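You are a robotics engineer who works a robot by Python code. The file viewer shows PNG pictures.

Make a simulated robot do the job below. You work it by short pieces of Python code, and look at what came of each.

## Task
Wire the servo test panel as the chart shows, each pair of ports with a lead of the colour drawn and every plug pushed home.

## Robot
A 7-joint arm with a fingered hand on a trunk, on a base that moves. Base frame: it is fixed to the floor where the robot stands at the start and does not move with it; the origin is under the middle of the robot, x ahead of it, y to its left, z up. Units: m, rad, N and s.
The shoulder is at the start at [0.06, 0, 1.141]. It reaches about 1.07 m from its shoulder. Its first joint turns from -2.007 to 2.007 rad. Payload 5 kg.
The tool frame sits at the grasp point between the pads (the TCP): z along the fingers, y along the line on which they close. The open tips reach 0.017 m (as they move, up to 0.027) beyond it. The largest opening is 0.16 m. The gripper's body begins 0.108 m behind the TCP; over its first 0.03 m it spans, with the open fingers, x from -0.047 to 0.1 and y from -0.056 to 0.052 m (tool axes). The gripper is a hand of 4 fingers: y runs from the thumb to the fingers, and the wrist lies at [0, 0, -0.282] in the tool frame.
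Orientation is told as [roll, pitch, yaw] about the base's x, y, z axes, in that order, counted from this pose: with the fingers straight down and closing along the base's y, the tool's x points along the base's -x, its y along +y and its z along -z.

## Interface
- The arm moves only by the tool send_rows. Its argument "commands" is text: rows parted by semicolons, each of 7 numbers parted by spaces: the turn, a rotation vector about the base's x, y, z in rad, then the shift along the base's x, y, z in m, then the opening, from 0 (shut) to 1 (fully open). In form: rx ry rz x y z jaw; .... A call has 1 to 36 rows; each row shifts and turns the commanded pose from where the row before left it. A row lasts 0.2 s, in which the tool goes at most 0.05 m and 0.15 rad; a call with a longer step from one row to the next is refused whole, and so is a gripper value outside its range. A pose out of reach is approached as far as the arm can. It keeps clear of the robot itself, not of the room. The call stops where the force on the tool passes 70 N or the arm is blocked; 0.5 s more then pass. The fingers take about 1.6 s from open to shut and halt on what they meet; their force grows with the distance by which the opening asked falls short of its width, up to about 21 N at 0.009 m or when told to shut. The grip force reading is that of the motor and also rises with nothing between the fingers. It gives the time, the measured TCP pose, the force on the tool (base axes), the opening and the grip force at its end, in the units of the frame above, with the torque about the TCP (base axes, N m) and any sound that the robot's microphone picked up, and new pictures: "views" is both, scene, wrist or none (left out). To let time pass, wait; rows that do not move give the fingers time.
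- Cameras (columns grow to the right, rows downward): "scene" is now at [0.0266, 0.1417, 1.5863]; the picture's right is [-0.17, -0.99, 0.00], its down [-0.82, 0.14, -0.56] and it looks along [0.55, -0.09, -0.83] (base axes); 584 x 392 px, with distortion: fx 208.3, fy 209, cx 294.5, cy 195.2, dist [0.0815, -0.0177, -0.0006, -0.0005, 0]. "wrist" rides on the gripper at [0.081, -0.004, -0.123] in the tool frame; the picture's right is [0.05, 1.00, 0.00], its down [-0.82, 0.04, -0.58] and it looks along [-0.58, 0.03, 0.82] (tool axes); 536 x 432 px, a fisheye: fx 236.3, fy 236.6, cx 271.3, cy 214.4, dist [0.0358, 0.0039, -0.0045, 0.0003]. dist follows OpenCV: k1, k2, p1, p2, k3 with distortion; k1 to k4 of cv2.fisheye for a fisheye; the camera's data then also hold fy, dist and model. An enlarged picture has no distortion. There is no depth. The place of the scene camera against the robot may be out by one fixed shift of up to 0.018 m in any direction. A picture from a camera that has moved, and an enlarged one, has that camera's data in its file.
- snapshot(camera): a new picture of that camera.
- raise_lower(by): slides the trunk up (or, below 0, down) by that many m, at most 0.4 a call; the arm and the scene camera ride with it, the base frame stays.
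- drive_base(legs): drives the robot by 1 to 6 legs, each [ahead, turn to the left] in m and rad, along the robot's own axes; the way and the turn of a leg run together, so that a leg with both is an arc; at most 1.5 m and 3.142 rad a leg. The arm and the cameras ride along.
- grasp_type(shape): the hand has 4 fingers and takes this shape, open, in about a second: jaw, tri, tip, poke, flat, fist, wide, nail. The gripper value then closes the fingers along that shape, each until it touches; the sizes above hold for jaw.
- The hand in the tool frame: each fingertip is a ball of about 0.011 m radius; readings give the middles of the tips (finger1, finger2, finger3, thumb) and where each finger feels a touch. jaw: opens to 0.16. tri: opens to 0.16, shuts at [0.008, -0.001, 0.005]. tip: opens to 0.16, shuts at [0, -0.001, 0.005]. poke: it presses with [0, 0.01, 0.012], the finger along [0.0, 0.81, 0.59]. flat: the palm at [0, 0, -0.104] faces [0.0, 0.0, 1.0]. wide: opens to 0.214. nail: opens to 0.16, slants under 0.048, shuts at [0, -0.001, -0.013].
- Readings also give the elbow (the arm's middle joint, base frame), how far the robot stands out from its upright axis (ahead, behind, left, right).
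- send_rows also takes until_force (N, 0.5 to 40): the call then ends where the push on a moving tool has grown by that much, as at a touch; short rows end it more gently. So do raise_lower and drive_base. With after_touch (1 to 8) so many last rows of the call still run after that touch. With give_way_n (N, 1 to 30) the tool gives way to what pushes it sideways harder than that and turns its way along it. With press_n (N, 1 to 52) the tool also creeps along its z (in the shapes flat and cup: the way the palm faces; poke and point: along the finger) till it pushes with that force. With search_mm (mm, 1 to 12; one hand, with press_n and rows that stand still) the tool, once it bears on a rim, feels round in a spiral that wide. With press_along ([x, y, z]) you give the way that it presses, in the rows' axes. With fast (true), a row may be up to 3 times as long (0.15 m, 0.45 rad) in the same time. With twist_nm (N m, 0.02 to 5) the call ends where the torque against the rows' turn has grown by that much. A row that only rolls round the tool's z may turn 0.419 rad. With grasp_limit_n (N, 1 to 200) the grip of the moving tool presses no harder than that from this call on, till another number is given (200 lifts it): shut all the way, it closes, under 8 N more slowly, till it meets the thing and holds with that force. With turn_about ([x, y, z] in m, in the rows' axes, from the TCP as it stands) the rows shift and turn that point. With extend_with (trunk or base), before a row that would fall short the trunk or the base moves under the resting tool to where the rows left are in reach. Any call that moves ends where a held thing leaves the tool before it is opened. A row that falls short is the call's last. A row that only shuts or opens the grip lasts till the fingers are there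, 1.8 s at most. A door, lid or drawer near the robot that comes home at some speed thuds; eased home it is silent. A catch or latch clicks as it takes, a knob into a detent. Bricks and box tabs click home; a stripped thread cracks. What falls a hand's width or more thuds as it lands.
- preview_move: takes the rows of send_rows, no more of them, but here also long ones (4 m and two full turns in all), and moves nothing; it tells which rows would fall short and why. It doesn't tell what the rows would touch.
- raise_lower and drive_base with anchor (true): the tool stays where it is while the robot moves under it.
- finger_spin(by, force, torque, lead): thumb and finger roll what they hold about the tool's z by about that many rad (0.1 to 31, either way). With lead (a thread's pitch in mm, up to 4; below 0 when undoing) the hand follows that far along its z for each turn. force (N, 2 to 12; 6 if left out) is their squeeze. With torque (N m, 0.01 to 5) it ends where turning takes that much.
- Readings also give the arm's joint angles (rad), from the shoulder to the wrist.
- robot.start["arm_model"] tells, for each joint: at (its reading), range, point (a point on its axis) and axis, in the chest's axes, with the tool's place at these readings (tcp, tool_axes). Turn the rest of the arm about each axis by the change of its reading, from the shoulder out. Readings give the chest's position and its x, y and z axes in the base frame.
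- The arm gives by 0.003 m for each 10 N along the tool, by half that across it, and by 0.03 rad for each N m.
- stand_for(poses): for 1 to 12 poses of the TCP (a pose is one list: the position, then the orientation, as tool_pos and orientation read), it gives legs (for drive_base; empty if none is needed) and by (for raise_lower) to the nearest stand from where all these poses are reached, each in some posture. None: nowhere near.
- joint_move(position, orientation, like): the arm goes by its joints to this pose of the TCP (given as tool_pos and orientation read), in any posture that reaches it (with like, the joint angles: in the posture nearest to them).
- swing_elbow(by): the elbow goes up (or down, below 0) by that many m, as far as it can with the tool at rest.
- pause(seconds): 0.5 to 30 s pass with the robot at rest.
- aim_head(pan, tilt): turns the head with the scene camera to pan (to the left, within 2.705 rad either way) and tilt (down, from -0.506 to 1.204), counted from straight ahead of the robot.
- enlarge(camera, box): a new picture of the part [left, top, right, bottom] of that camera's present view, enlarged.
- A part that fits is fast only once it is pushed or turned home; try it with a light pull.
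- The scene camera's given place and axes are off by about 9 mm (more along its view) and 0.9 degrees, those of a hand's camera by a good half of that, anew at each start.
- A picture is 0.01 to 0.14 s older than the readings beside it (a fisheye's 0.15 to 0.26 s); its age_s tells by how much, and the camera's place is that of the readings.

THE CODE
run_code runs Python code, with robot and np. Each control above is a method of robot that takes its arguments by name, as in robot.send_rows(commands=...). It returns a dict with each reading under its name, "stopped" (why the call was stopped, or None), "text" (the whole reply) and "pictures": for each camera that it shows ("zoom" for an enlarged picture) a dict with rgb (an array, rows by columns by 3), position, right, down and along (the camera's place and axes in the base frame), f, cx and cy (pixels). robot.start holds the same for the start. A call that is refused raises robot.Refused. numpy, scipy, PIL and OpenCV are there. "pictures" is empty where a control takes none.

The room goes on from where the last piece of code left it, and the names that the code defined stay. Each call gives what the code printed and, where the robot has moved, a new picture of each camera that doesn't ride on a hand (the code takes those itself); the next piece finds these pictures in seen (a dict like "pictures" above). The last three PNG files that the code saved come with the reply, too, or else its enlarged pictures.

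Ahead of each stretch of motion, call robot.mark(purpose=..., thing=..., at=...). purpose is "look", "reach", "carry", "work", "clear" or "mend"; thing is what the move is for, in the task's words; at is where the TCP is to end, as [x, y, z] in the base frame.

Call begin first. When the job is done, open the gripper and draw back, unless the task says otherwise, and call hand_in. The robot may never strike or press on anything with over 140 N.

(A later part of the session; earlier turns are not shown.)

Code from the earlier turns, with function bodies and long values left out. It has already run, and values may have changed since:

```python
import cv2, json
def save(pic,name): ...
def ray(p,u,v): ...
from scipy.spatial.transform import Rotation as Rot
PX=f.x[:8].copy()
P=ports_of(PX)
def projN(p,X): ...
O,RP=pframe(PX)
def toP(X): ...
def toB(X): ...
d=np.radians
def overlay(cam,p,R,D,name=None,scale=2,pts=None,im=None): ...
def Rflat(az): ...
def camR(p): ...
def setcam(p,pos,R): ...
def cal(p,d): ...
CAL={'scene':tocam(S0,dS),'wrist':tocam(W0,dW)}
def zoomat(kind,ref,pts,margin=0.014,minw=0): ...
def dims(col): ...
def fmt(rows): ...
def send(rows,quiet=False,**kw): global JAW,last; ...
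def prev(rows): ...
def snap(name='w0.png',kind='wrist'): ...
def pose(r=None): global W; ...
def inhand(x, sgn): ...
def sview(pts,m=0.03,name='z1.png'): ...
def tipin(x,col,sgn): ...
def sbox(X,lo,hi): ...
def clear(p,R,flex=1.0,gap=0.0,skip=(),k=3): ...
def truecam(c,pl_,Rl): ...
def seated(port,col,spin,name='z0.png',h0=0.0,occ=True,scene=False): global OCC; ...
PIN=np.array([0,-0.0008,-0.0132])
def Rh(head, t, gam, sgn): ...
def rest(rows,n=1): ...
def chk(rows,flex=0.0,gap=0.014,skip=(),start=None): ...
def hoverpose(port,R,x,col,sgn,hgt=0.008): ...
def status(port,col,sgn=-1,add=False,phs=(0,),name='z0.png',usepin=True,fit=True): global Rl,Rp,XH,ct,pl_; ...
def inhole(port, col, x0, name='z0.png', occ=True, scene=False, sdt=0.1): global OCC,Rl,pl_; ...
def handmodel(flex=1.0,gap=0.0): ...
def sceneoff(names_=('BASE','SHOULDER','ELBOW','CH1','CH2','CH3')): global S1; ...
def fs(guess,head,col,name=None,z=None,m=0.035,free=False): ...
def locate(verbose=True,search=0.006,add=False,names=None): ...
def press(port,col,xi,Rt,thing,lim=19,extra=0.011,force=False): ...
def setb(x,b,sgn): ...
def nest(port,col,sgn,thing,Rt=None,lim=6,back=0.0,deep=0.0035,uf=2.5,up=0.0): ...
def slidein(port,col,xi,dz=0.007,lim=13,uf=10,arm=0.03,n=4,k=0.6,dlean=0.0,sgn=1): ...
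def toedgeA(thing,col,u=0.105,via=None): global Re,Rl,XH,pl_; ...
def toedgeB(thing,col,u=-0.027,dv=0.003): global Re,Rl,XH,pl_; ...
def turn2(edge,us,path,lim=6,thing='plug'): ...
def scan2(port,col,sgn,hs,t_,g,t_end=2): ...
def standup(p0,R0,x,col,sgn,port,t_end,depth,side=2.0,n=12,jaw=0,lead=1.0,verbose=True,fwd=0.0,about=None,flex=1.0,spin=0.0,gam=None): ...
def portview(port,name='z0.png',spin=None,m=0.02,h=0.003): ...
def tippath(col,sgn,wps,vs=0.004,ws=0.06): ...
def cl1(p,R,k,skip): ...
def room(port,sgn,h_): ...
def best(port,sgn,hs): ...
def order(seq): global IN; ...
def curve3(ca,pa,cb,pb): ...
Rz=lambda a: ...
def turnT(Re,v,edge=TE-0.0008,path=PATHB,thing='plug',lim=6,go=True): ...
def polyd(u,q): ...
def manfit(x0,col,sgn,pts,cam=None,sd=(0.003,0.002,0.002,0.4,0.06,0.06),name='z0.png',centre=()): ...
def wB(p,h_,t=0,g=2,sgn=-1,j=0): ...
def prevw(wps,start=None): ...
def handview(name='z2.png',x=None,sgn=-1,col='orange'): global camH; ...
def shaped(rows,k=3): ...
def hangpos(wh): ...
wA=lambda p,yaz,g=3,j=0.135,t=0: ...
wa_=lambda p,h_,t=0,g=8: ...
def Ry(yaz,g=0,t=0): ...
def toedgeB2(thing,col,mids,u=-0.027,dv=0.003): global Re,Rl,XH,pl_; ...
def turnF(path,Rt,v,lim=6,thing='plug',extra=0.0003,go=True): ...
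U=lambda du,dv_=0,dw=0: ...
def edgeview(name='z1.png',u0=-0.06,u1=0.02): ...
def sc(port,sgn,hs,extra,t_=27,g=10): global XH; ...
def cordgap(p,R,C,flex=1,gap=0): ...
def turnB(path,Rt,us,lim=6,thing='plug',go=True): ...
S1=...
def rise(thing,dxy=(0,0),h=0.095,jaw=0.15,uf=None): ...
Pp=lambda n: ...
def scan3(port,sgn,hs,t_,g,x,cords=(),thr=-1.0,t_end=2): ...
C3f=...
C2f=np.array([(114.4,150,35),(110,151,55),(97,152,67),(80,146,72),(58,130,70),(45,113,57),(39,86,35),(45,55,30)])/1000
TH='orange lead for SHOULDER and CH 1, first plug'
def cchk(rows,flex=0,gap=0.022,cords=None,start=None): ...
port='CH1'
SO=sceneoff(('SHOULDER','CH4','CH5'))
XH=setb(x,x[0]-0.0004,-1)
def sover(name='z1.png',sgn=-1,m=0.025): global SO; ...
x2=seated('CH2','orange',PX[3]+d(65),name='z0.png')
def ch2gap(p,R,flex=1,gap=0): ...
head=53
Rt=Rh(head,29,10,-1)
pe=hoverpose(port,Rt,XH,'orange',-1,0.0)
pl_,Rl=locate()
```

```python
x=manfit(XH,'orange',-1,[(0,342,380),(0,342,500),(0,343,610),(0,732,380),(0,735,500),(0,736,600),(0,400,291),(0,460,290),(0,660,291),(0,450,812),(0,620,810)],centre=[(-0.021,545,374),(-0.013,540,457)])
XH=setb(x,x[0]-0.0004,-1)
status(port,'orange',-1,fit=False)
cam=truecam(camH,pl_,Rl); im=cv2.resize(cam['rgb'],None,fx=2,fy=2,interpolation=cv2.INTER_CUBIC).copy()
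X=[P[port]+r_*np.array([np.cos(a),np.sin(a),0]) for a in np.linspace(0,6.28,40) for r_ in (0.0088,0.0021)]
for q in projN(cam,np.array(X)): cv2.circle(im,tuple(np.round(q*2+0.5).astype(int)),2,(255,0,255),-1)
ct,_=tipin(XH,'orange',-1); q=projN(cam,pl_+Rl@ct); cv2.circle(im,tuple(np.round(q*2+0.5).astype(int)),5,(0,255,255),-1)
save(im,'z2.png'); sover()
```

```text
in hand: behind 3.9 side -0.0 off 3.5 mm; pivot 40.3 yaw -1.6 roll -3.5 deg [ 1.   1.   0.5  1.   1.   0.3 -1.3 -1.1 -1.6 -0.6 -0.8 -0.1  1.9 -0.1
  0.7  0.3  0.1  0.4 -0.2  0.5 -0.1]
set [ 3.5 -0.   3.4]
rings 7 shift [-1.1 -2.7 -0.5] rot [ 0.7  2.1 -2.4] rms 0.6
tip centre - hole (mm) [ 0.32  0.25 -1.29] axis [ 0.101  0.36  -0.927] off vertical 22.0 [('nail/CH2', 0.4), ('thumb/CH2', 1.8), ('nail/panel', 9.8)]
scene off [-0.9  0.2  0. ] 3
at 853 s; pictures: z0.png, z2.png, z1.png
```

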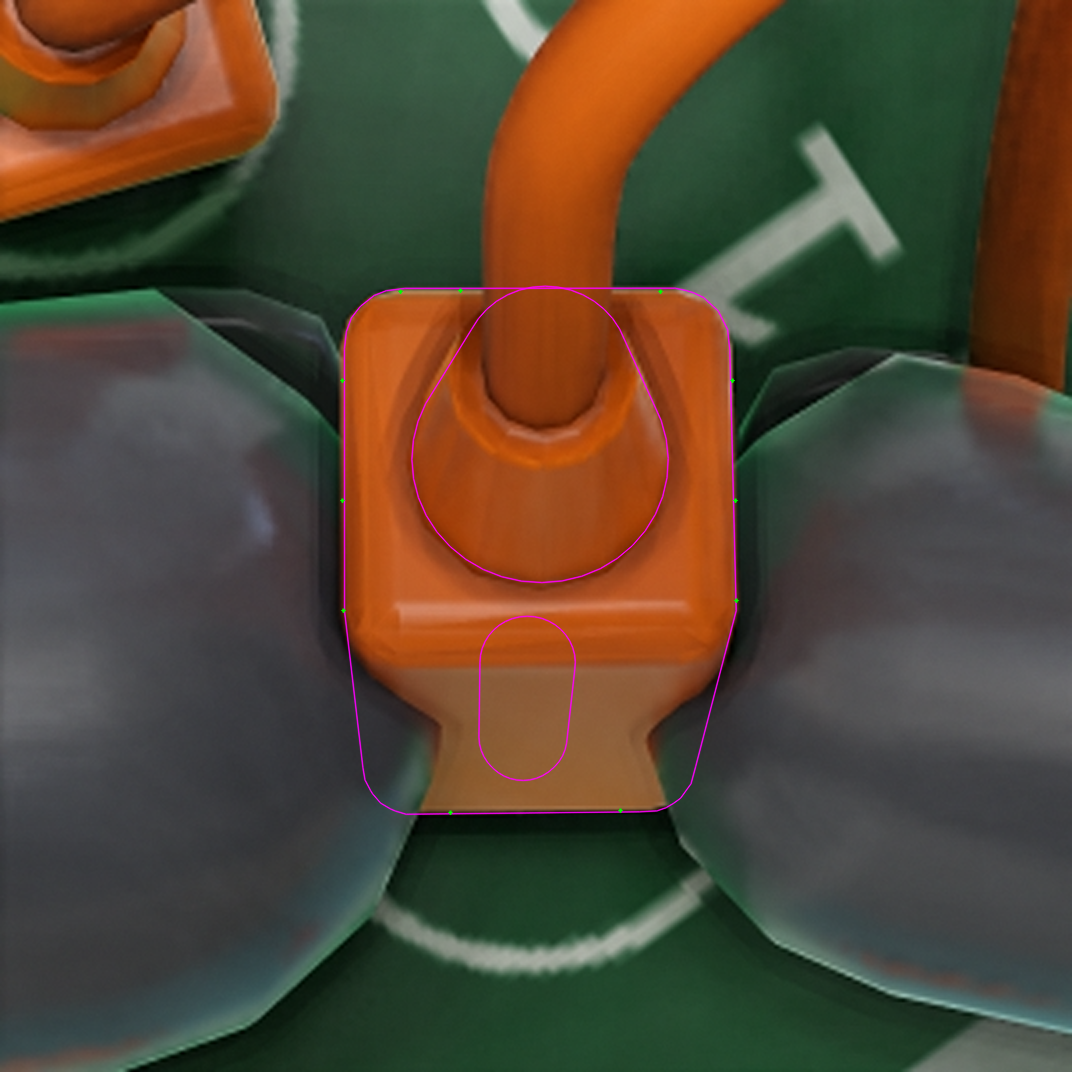

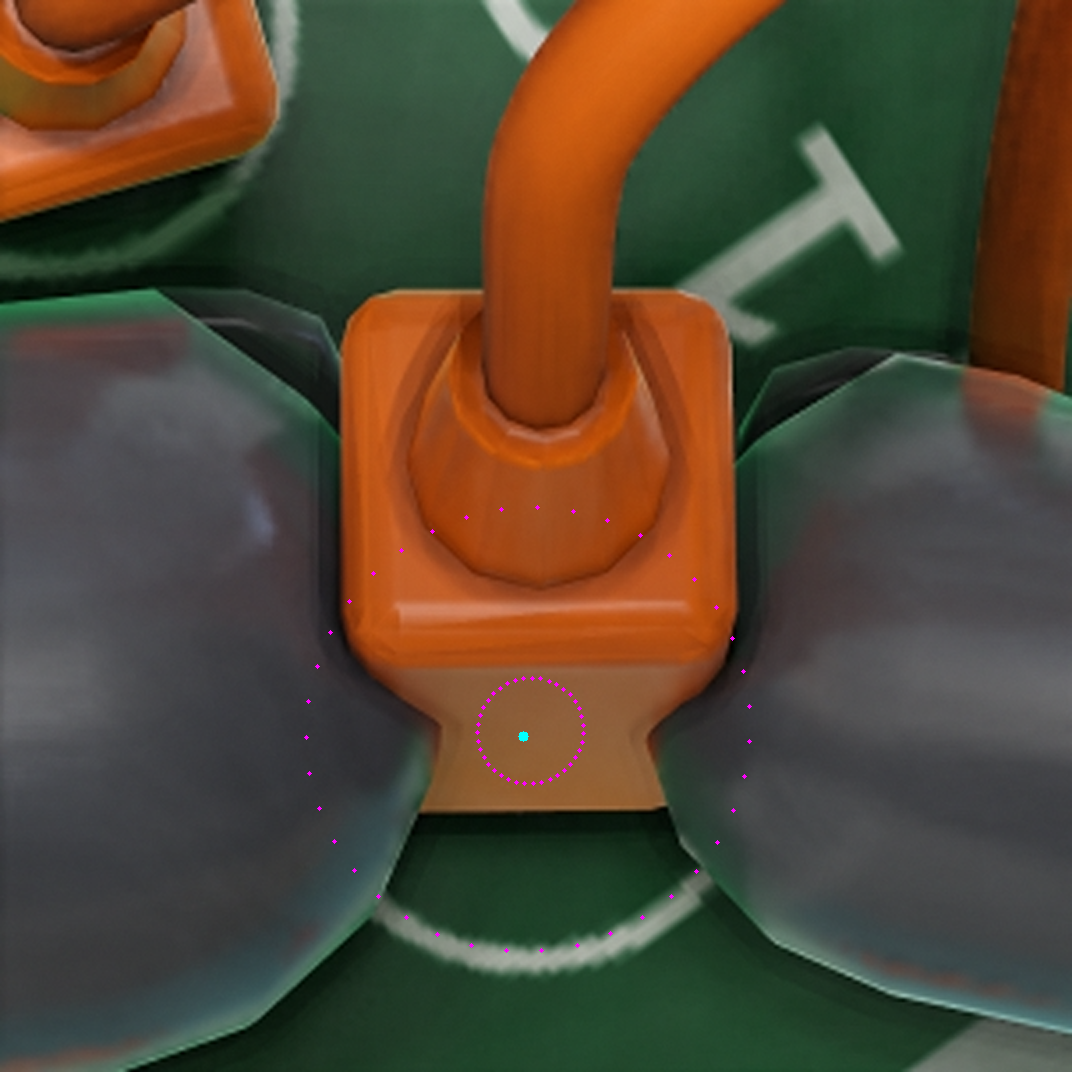

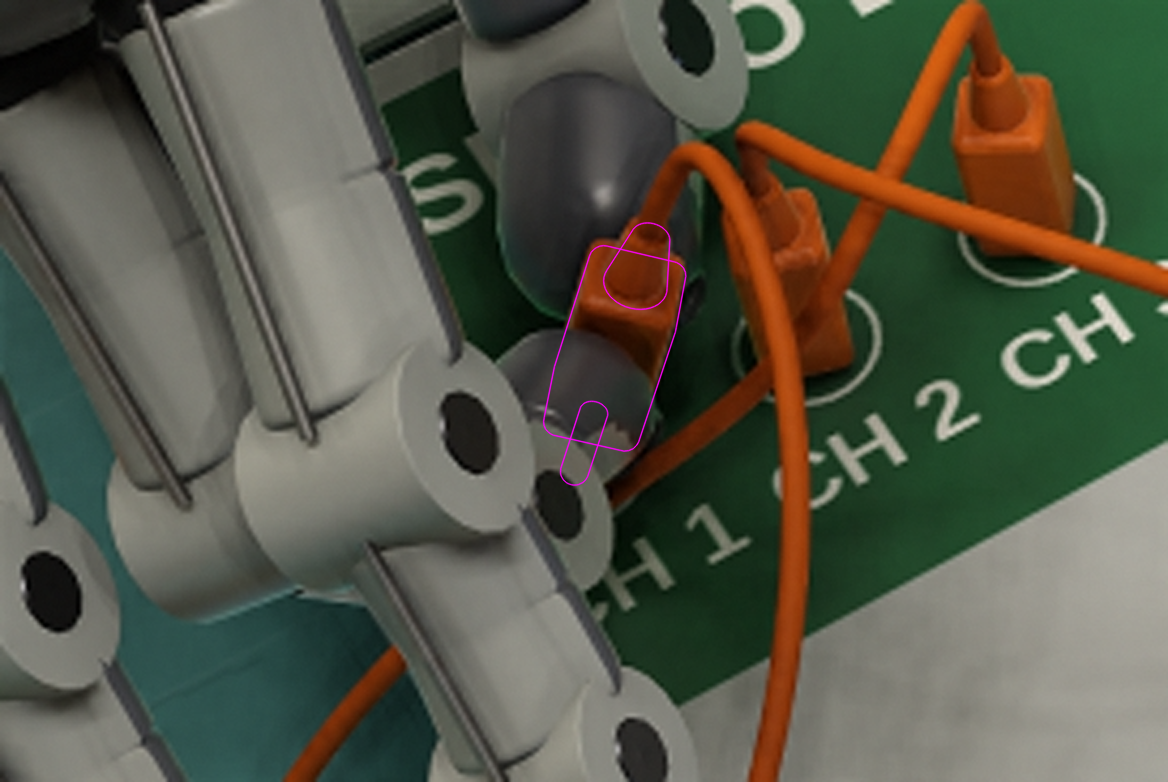

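```python
XH=setb(x,0.0029,-1); status(port,'orange',-1,fit=False)
rows,x1=standup(pl_,Rl,XH,'orange',-1,port,2,0.002,gam=5.5)
t=robot.preview_move(commands=fmt(rest(rows,1)))['text']; print(t[:40])
if t.startswith('every'):
    robot.mark(purpose='work',thing=TH,at=list(standup.end[0]))
    send(rest(rows,1),grasp_limit_n=5,until_force=7)
    xi=inhole(port,'orange',[0.0113,PX[3]+d(head),0,0],sdt=0.15)
    snap('w0.png')
```

```text
set [ 2.9 -0.1  3.2]
rings 7 shift [-1.1 -2.7 -0.5] rot [ 0.7  2.1 -2.4] rms 0.6
tip centre - hole (mm) [ 0.37  0.15 -0.64] axis [ 0.101  0.36  -0.927] off vertical 22.0 [('nail/CH2', 0.4), ('thumb/CH2', 1.8), ('nail/panel', 9.8)]
pivot by 48 side 1.8 [('nail/CH2', 0.4), ('nail/CH2', 3.6), ('thumb/CH2', 6.5), ('thumb/CH2', 8.9), ('outer+1/panel', 9.6)] roll 5.5 | 5.5 lower: [('outer+1/panel', 4.6), ('nail/panel', 6.8), ('thumb/panel', 8.6)] open [('nail/panel', 6.3)] [('nail/panel', 6.3)]
every row is in reach
fingertips at the 
stop:  | t 855.8 TCP [0.1146 0.1879 0.0133] F [-0.5 -1.5  0.2] M [-0.03 -0.01 -0.01] gap 0.0038 grip 5.4 q [ 0.32  1.07  1.15  1.79 -1.39  1.34 -2.11]
   touch: [-, [0.0, 0.0053, -0.0116], -, [0.0028, -0.0076, -0.0056]] | stops so far: 1, the hardest at 75 N
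CH1 gap 13.09 mm spin 53 tilt u -0.2 v -3.7 deg n 81 score 72 pinch [ 2.3  2.  25.6]
at 856 s; pictures: scene, z0.png, w0.png
```

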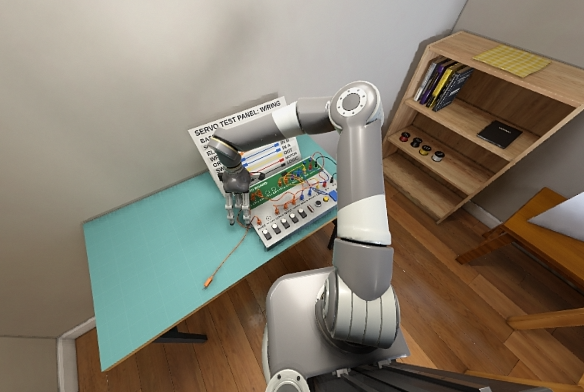

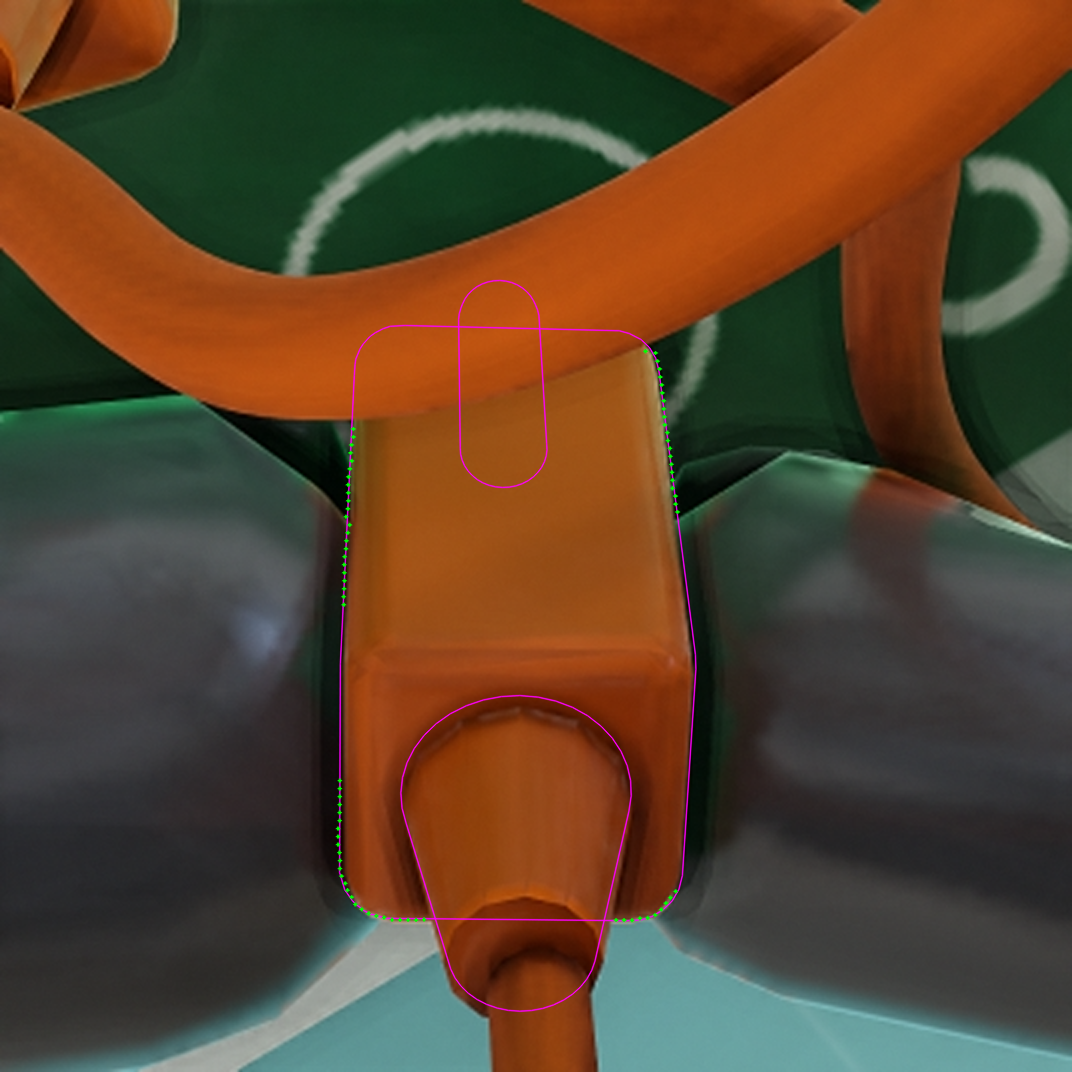

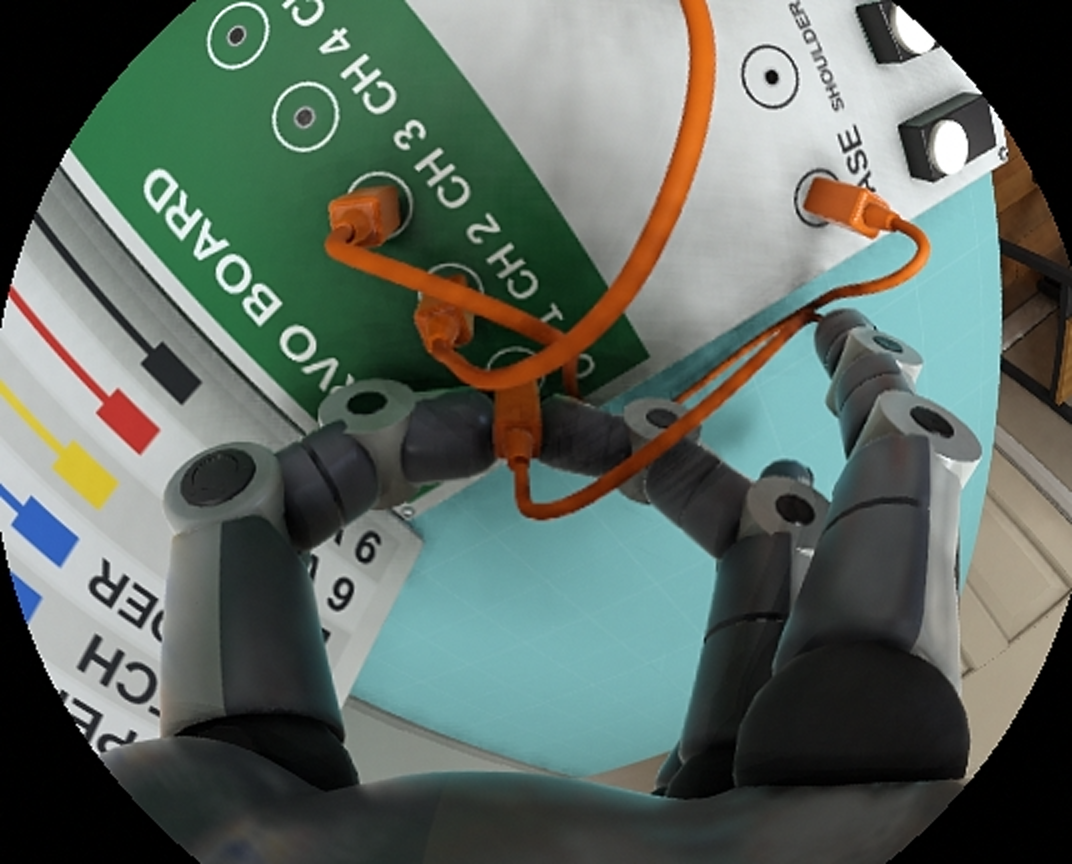

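```python
def shole(xi,name='z1.png',m=0.022):
    global SO
    SO=sceneoff(('SHOULDER','CH4','CH5'))
    R=Rot.from_rotvec(RP@np.array([-xi[3],xi[2],0])).as_matrix()@Rflat(xi[1])@Rot.from_euler('y',np.pi/2).as_matrix()
    cam=cal(zoomat('scene',S1,[P[port],P[port]+[0,0,0.04]],m),CAL['scene']); cam=setcam(cam,cam['position']-SO,camR(cam)); overlay(cam,P[port]-R[:,0]*(0.013+xi[0]),R,dims('orange'),name=name)
shole(xi)
rows=slidein(port,'orange',xi,dz=0.0068,sgn=-1,k=0.6,dlean=1); print((rows[:,3:6]@RP*1000).round(1))
```

```text
scene off [-0.9  0.3  0. ] 3
n 5 clear [('outer+1/panel', 3.2), ('outer+1/panel', 4.5), ('outer+1/panel', 5.9)] end outer+1/panel 3.2
lean 1.7 -> 0.7
[[ 0.2  1.4 -0.5]
 [ 0.   0.  -1.7]
 [ 0.   0.  -1.7]
 [ 0.   0.  -1.7]
 [ 0.   0.  -1.7]
 [ 0.   0.   0. ]]
at 856 s; pictures: z1.png
```

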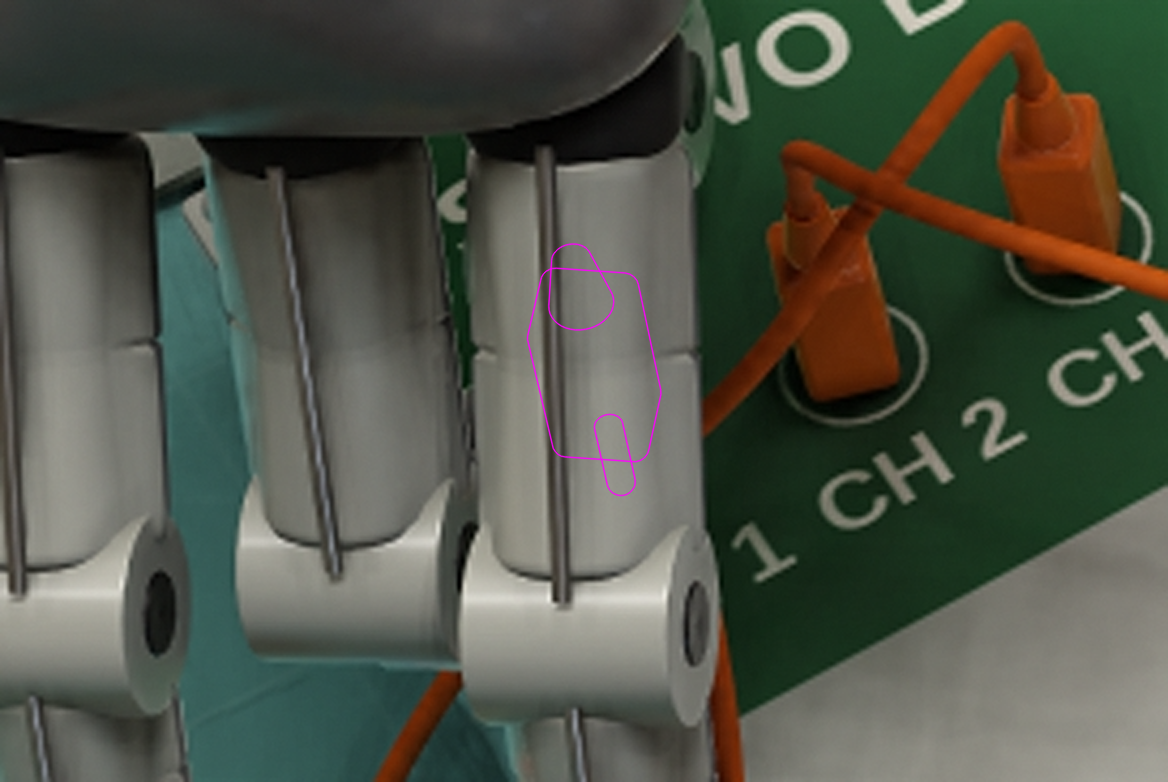

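```python
rows=slidein(port,'orange',xi,dz=0.0062,sgn=-1,k=0.45,dlean=0.5)
send(rows,grasp_limit_n=13,until_force=10)
xi=inhole(port,'orange',[0.0075,xi[1],0,0],sdt=0.1)
snap('w0.png')
```

```text
n 5 clear [('outer+1/panel', 3.6), ('outer+1/panel', 4.9), ('outer+1/panel', 6.2)] end outer+1/panel 3.6
lean 1.7 -> 1.2
stop:  | t 857.1 TCP [0.1148 0.1872 0.007 ] F [ 0.8 -1.1  5.6] M [-0.03 -0.    0.  ] gap 0.0035 grip 12.7 q [ 0.32  1.08  1.14  1.79 -1.4   1.32 -2.1 ]
   touch: [-, [0.002, 0.0041, -0.0049], -, [0.0025, -0.0083, -0.0042]] | stops so far: 1, the hardest at 75 N
CH1 gap 6.44 mm spin 54 tilt u 1.9 v -2.0 deg n 76 score 66 pinch [ 2.4  2.3 20.4]
at 857 s; pictures: scene, z0.png, w0.png
```

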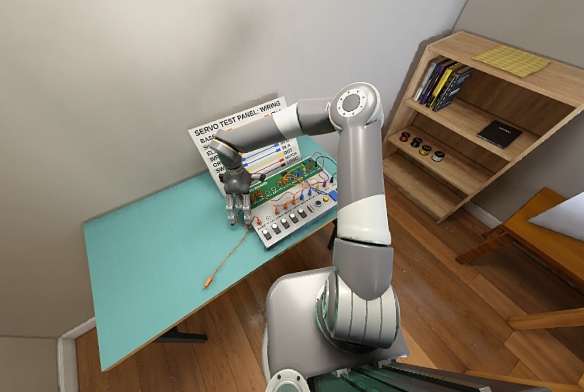

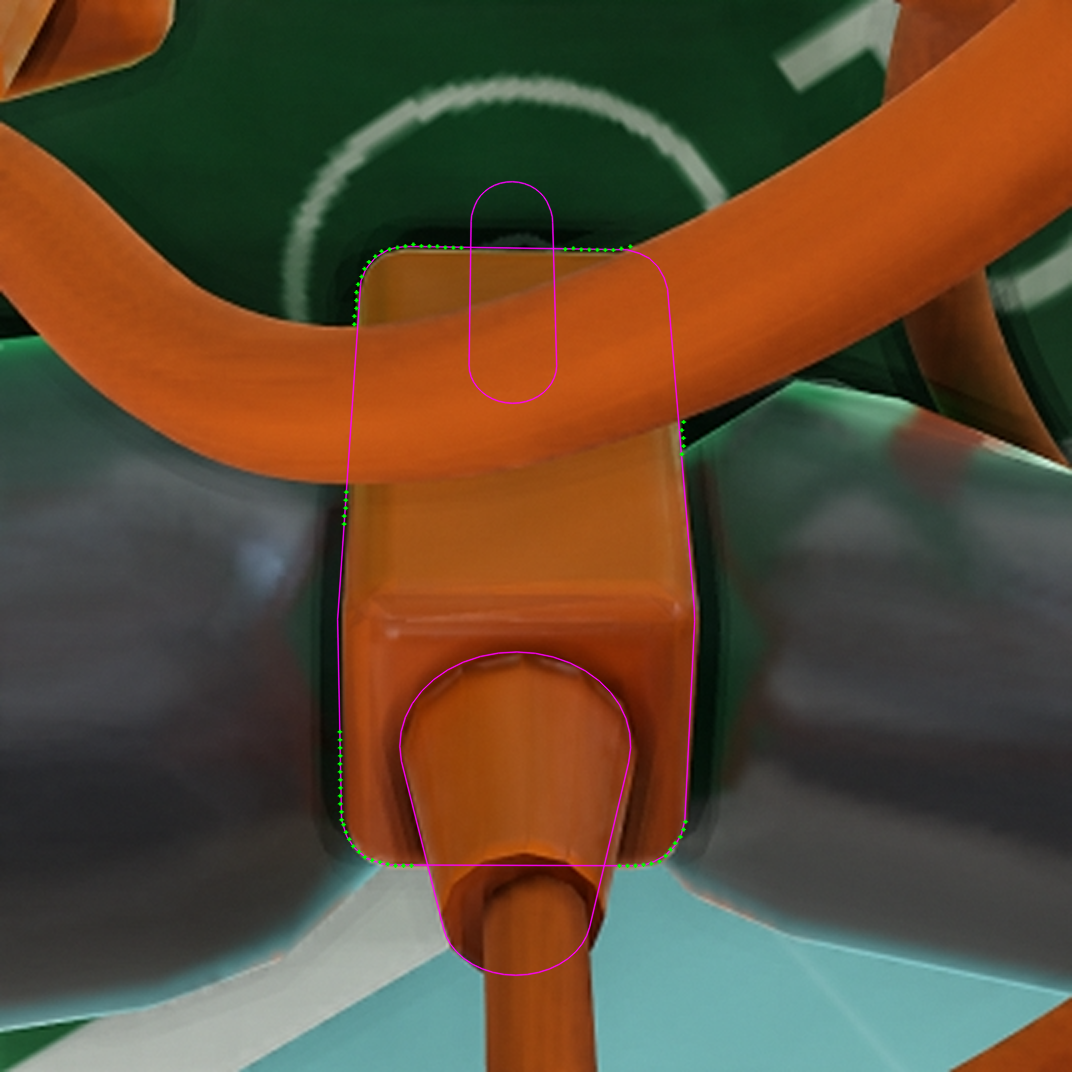

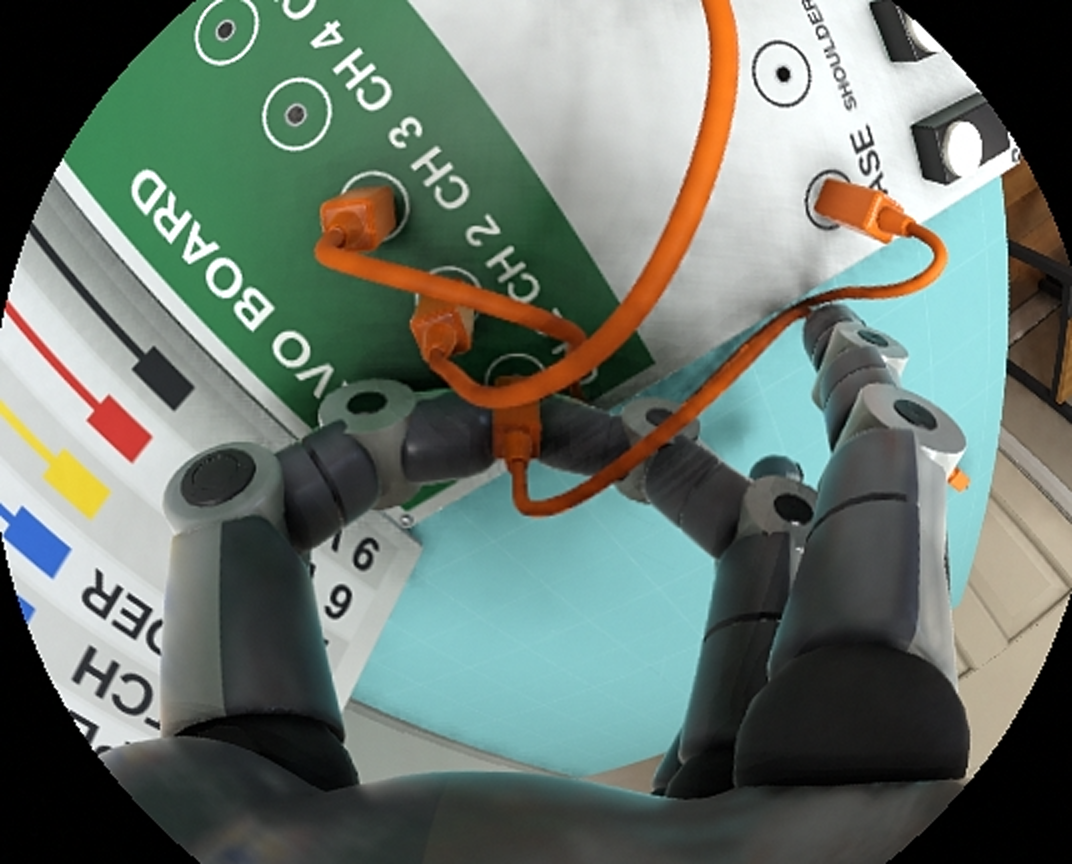

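```python
r=press(port,'orange',xi,Rh(head,0,3,-1),TH)
snap('w0.png')
```

```text
n 5 clear [('nail/panel', 6.1), ('thumb/CH2', 10.7), ('nail/CH2', 11.7)] end nail/CH2 11.7
stop:  | t 858.6 TCP [0.1139 0.1846 0.0254] F [0.2 0.7 0. ] M [ 0.04 -0.02  0.01] gap 0.0207 grip 0.0 q [ 0.34  1.03  1.17  1.84 -1.4   1.3  -2.05]
   mean force: [0.07, -0.17, 0.2] | stops so far: 1, the hardest at 75 N
CH1 gap 5.56 mm spin 54 tilt u 1.4 v -1.1 deg n 125 score 105 pinch [-0.3  0.6 38. ]
stop: stopped in row 11: the force on the tool changed by as much as was ask | t 862.0 TCP [0.1136 0.1848 0.0192] F [-1.3  0.5  4.2] M [0.01 0.02 0.02] gap 0.004 grip 21.5 q [ 0.34  1.04  1.17  1.84 -1.42  1.3  -2.04]
   touch: [-, [0.0014, 0.004, -0.004], -, [0.0016, -0.0078, -0.0032]] | heard: snap | stops so far: 1, the hardest at 75 N
CH1 gap 0.13 mm spin 55 tilt u 0.4 v -1.2 deg n 90 score 73 pinch [ 0.8  0.6 32.7]
['6V', 'MOTOR', '9V', 'LOGIC', 'OUT', 'LAMP', 'INB', 'SWITCH', 'INA', 'ENCODER', 'CH7', 'GRIPPER', 'CH6', 'ELBOW', 'CH3', 'BASE', 'CH2', 'WRIST', 'CH1']
at 862 s; pictures: scene, z1.png, z0.png, w0.png
```

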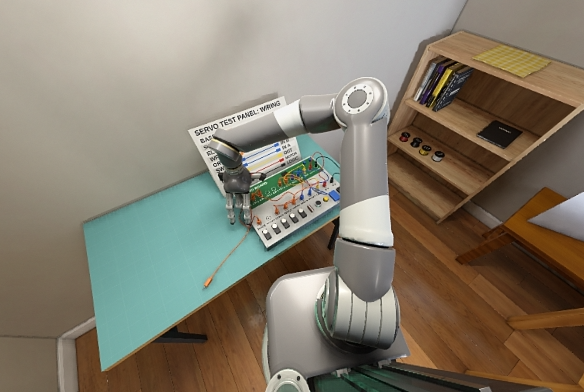

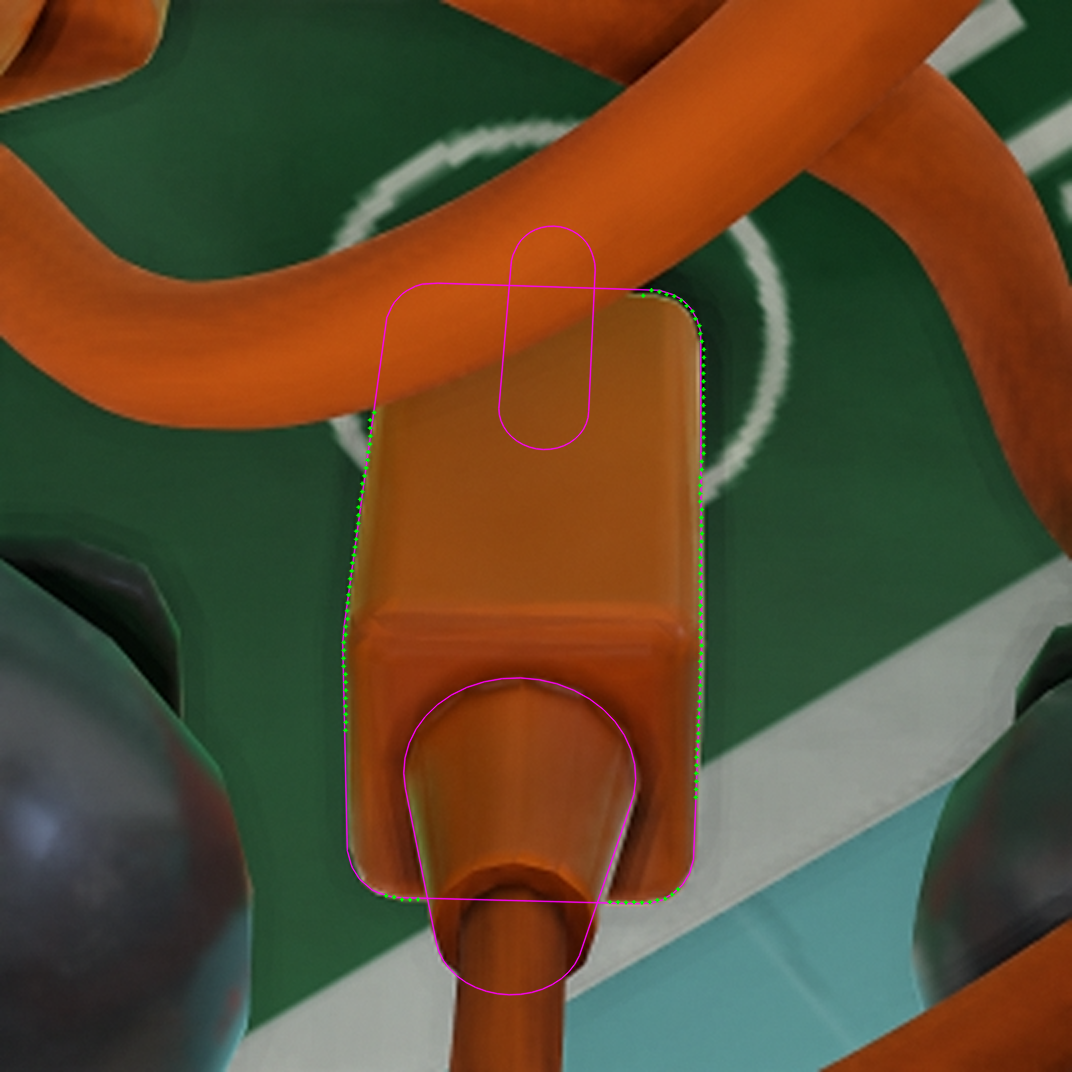

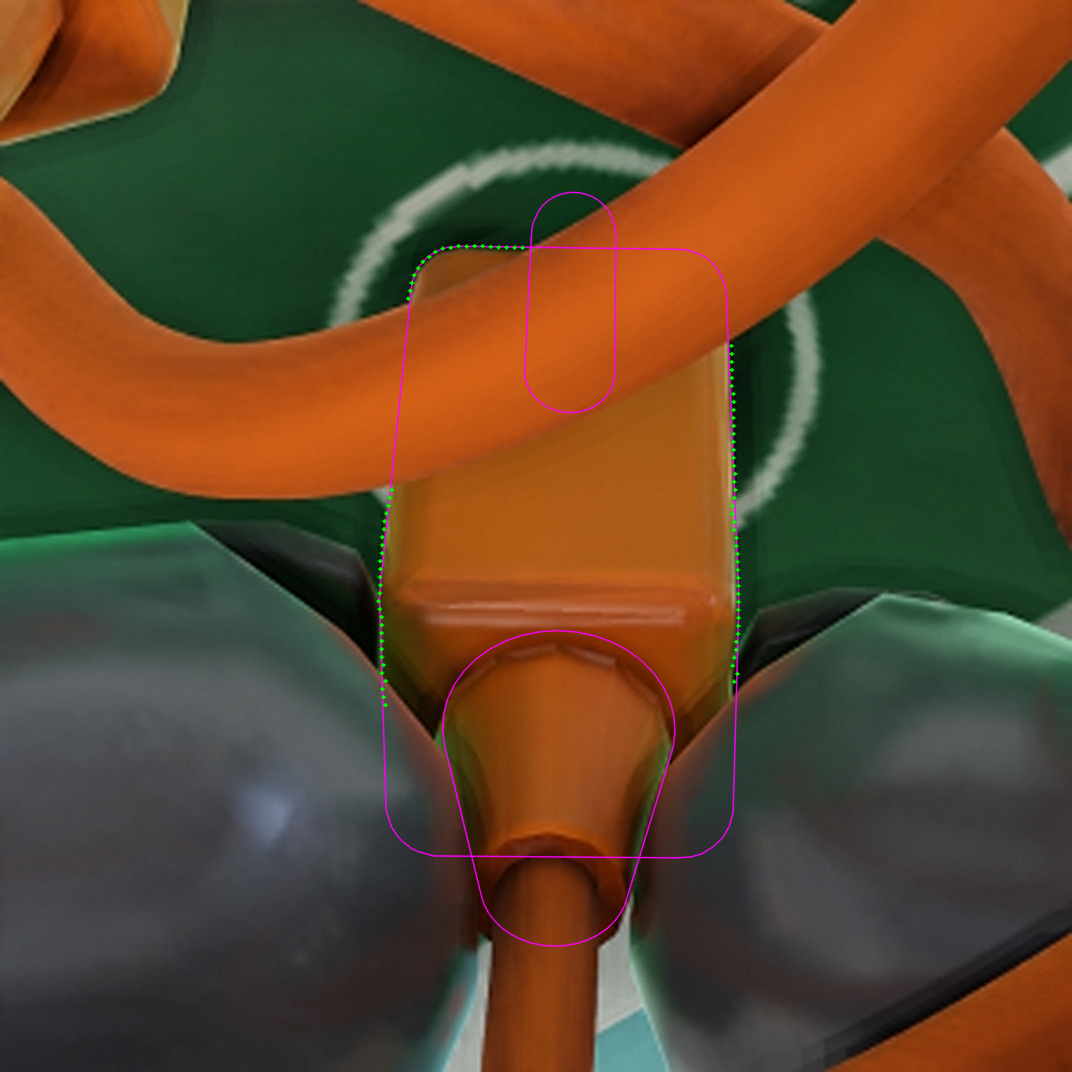

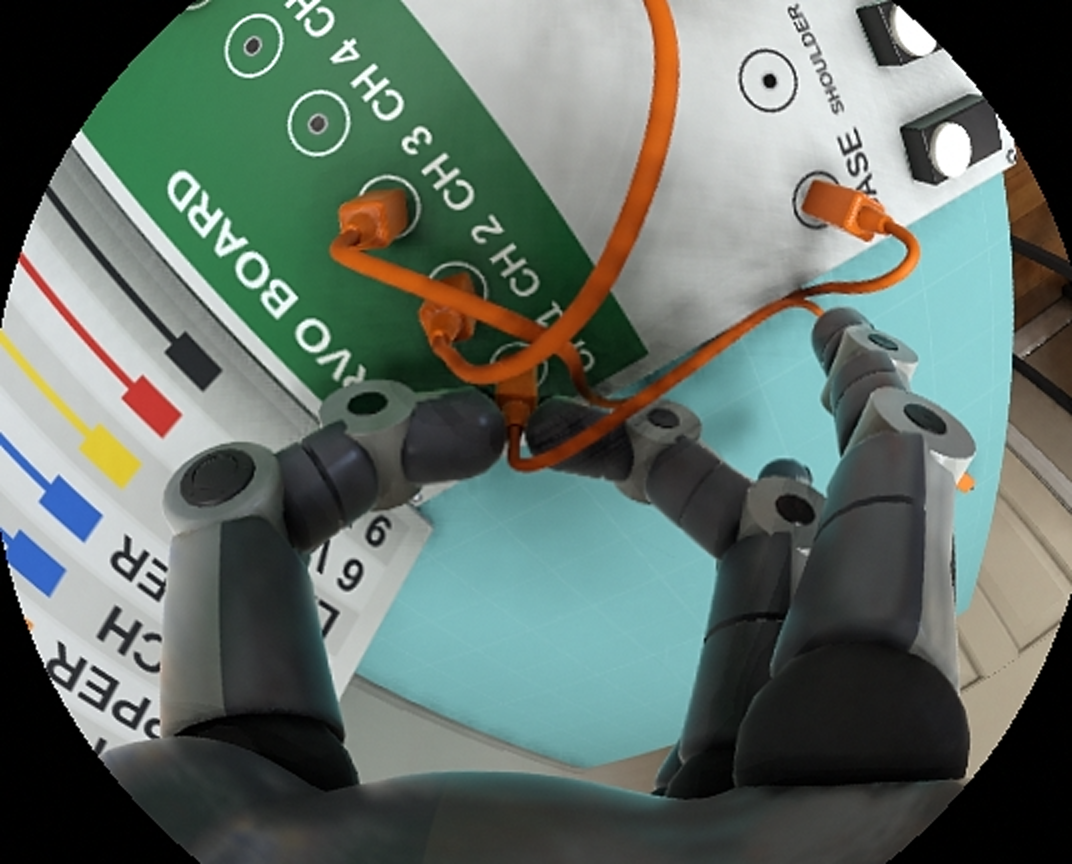

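```python
pc,Rc=pose(); xh=Rc[:,0]*[1,1,0]; xh/=np.linalg.norm(xh); yh=Rc[:,1]*[1,1,0]; yh/=np.linalg.norm(yh); J=0.15
rows=np.array([np.r_[0,0,0,0,0,0.0025,J],np.r_[0,0,0,-xh*0.004+[0,0,0.003],J],np.r_[0,0,0,-xh*0.01+yh*0.002+[0,0,0.004],J],np.r_[0,0,0,-xh*0.008+yh*0.003+[0,0,0.01],J],np.r_[0,0,0,-xh*0.003+yh*0.005+[0,0,0.018],J],np.r_[0,0,0,yh*0.006+[0,0,0.02],J]])
chk(rows,0,0.024,skip=('CH1',)); prev(rows); cchk(rows,cords=(('c2',C2f),))
p,R=pc,Rc
for r_ in rows: p=p+r_[3:6]; print([(a,float(b)) for a,b in clear(p,R,0,0.024,k=3)])
```

```text
n 6 clear [('thumb/CH2', 13.5), ('thumb/CH2', 18.2), ('thumb/CH2', 28.5)] end nail/CH2 61.3
every row is in reach
fingertips at the last pose, as now bent (base frame): [[0.576, 0.073, 0.933], [0.666, 0.07, 0.945], [0.598, 0.129, 0.933], [0.693, 0.06, 0.946]]
cords {}
[('finger/CH1', 10.6), ('thumb/CH1', 11.6), ('thumb/CH2', 13.5)]
[('finger/CH1', 12.7), ('thumb/CH1', 13.5), ('thumb/CH2', 18.2)]
[('thumb/CH1', 17.3), ('finger/CH1', 19.7), ('nail/CH1', 20.7)]
[('thumb/CH1', 24.2), ('nail/CH1', 25.4), ('finger/CH1', 30.2)]
[('nail/CH1', 33.1), ('thumb/CH1', 35.0), ('finger/CH1', 44.8)]
[('nail/CH1', 47.2), ('thumb/CH1', 50.1), ('nail/CH2', 61.3)]
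at 862 s; pictures: scene
```

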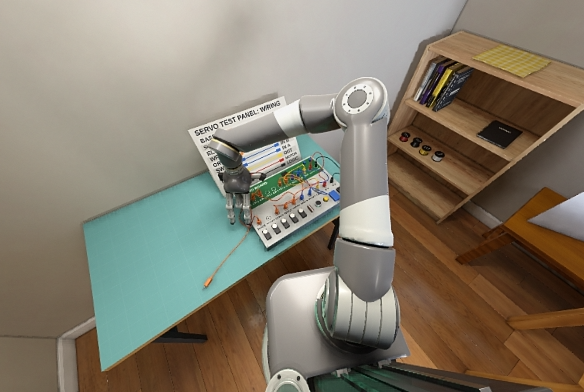

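```python
robot.mark(purpose='clear',thing=TH,at=list(pc+rows[:,3:6].sum(0)))
r=send(rows,grasp_limit_n=200,until_force=8); snap('w0.png')
SO=sceneoff(('SHOULDER','CH4','CH5'))
cs_=sview([toB([0.14,0.25,0.0]),toB([0,0.1,0.06]),toB([0.12,0.1,0.06]),toB([-0.1,0.45,-0.03])],0.02,'z1.png')
```

```text
stop:  | t 865.4 TCP [0.1156 0.2174 0.0757] F [ 0.5 -1.  -0.5] M [ 0.05 -0.    0.02] gap 0.0237 grip 0.2 q [ 0.31  0.97  1.24  1.81 -1.36  1.39 -2.07]
   stops so far: 1, the hardest at 75 N
scene off [-0.8  0.2  0. ] 3
at 865 s; pictures: scene, w0.png, z1.png
```

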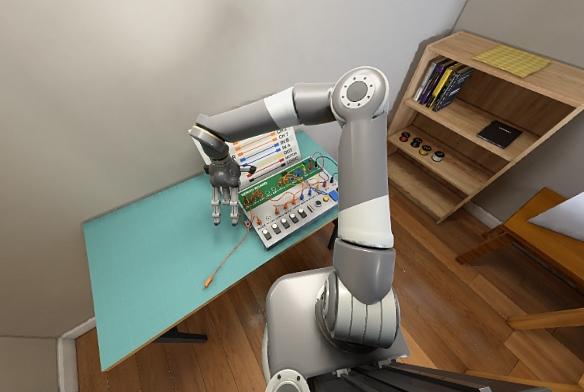

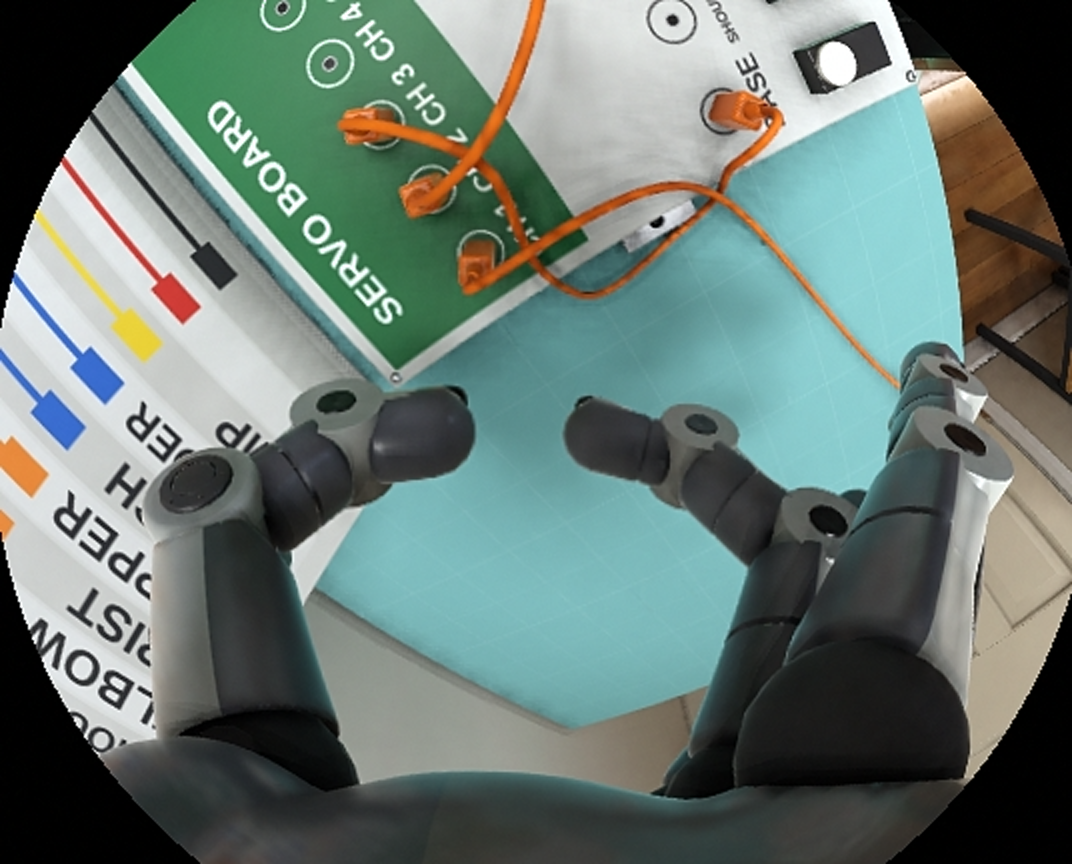

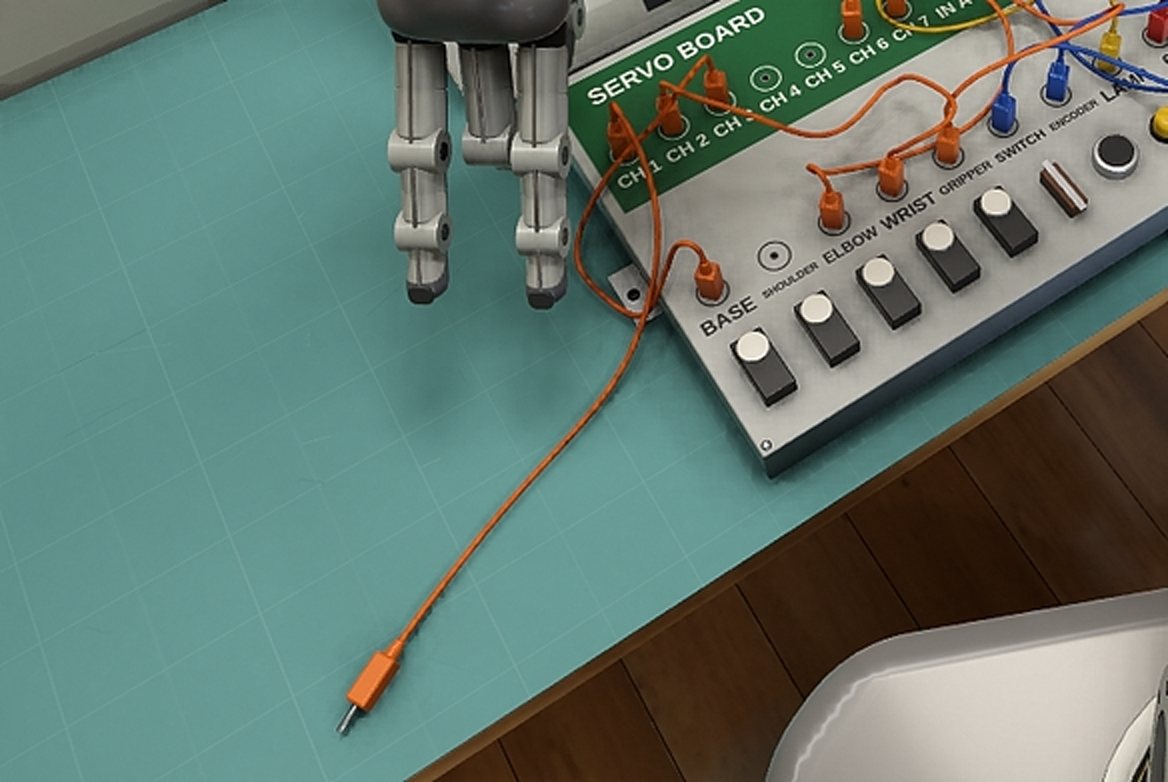

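```python
o,dv=ray(cs_,373/2,680/2); zt=toB([0,0,-0.032])[2]; g=o+dv*(zt-o[2])/dv[2]-SO; print(toP(g))
c,az=fs(g,115,'orange',name='z2.png',m=0.03)
TH='orange lead for SHOULDER and CH 1, second plug'
pl_,Rl=locate()
cs_=sview([toB([0.14,0.25,0.0]),toB([0,0.1,0.06]),toB([0.12,0.1,0.06]),toB([-0.02,0.29,-0.02])],0.01,'z1.png'); cs_=setcam(cs_,cs_['position']-SO,camR(cs_))
z=robot.enlarge(camera='wrist',box=[160,0,410,200]); z=robot.enlarge(camera='wrist',box=[190,0,410,220]); save(cv2.resize(z['pictures']['zoom']['rgb'],None,fx=2,fy=2,interpolation=cv2.INTER_CUBIC),'z0.png'); cw_=truecam(cal(z['pictures']['zoom'],CAL['wrist']),pl_,Rl)
```

```text
[-0.08004263  0.43138383 -0.032     ]
orange at [-80.8 431.7 -32. ] heading 119.7 pitch -0.0 roll 0.0 n 85 score 80
rings 5 shift [-0.5 -1.8 -1.4] rot [-1.3  1.2 -0.1] rms 0.46
at 865 s; pictures: z2.png, z1.png, z0.png
```

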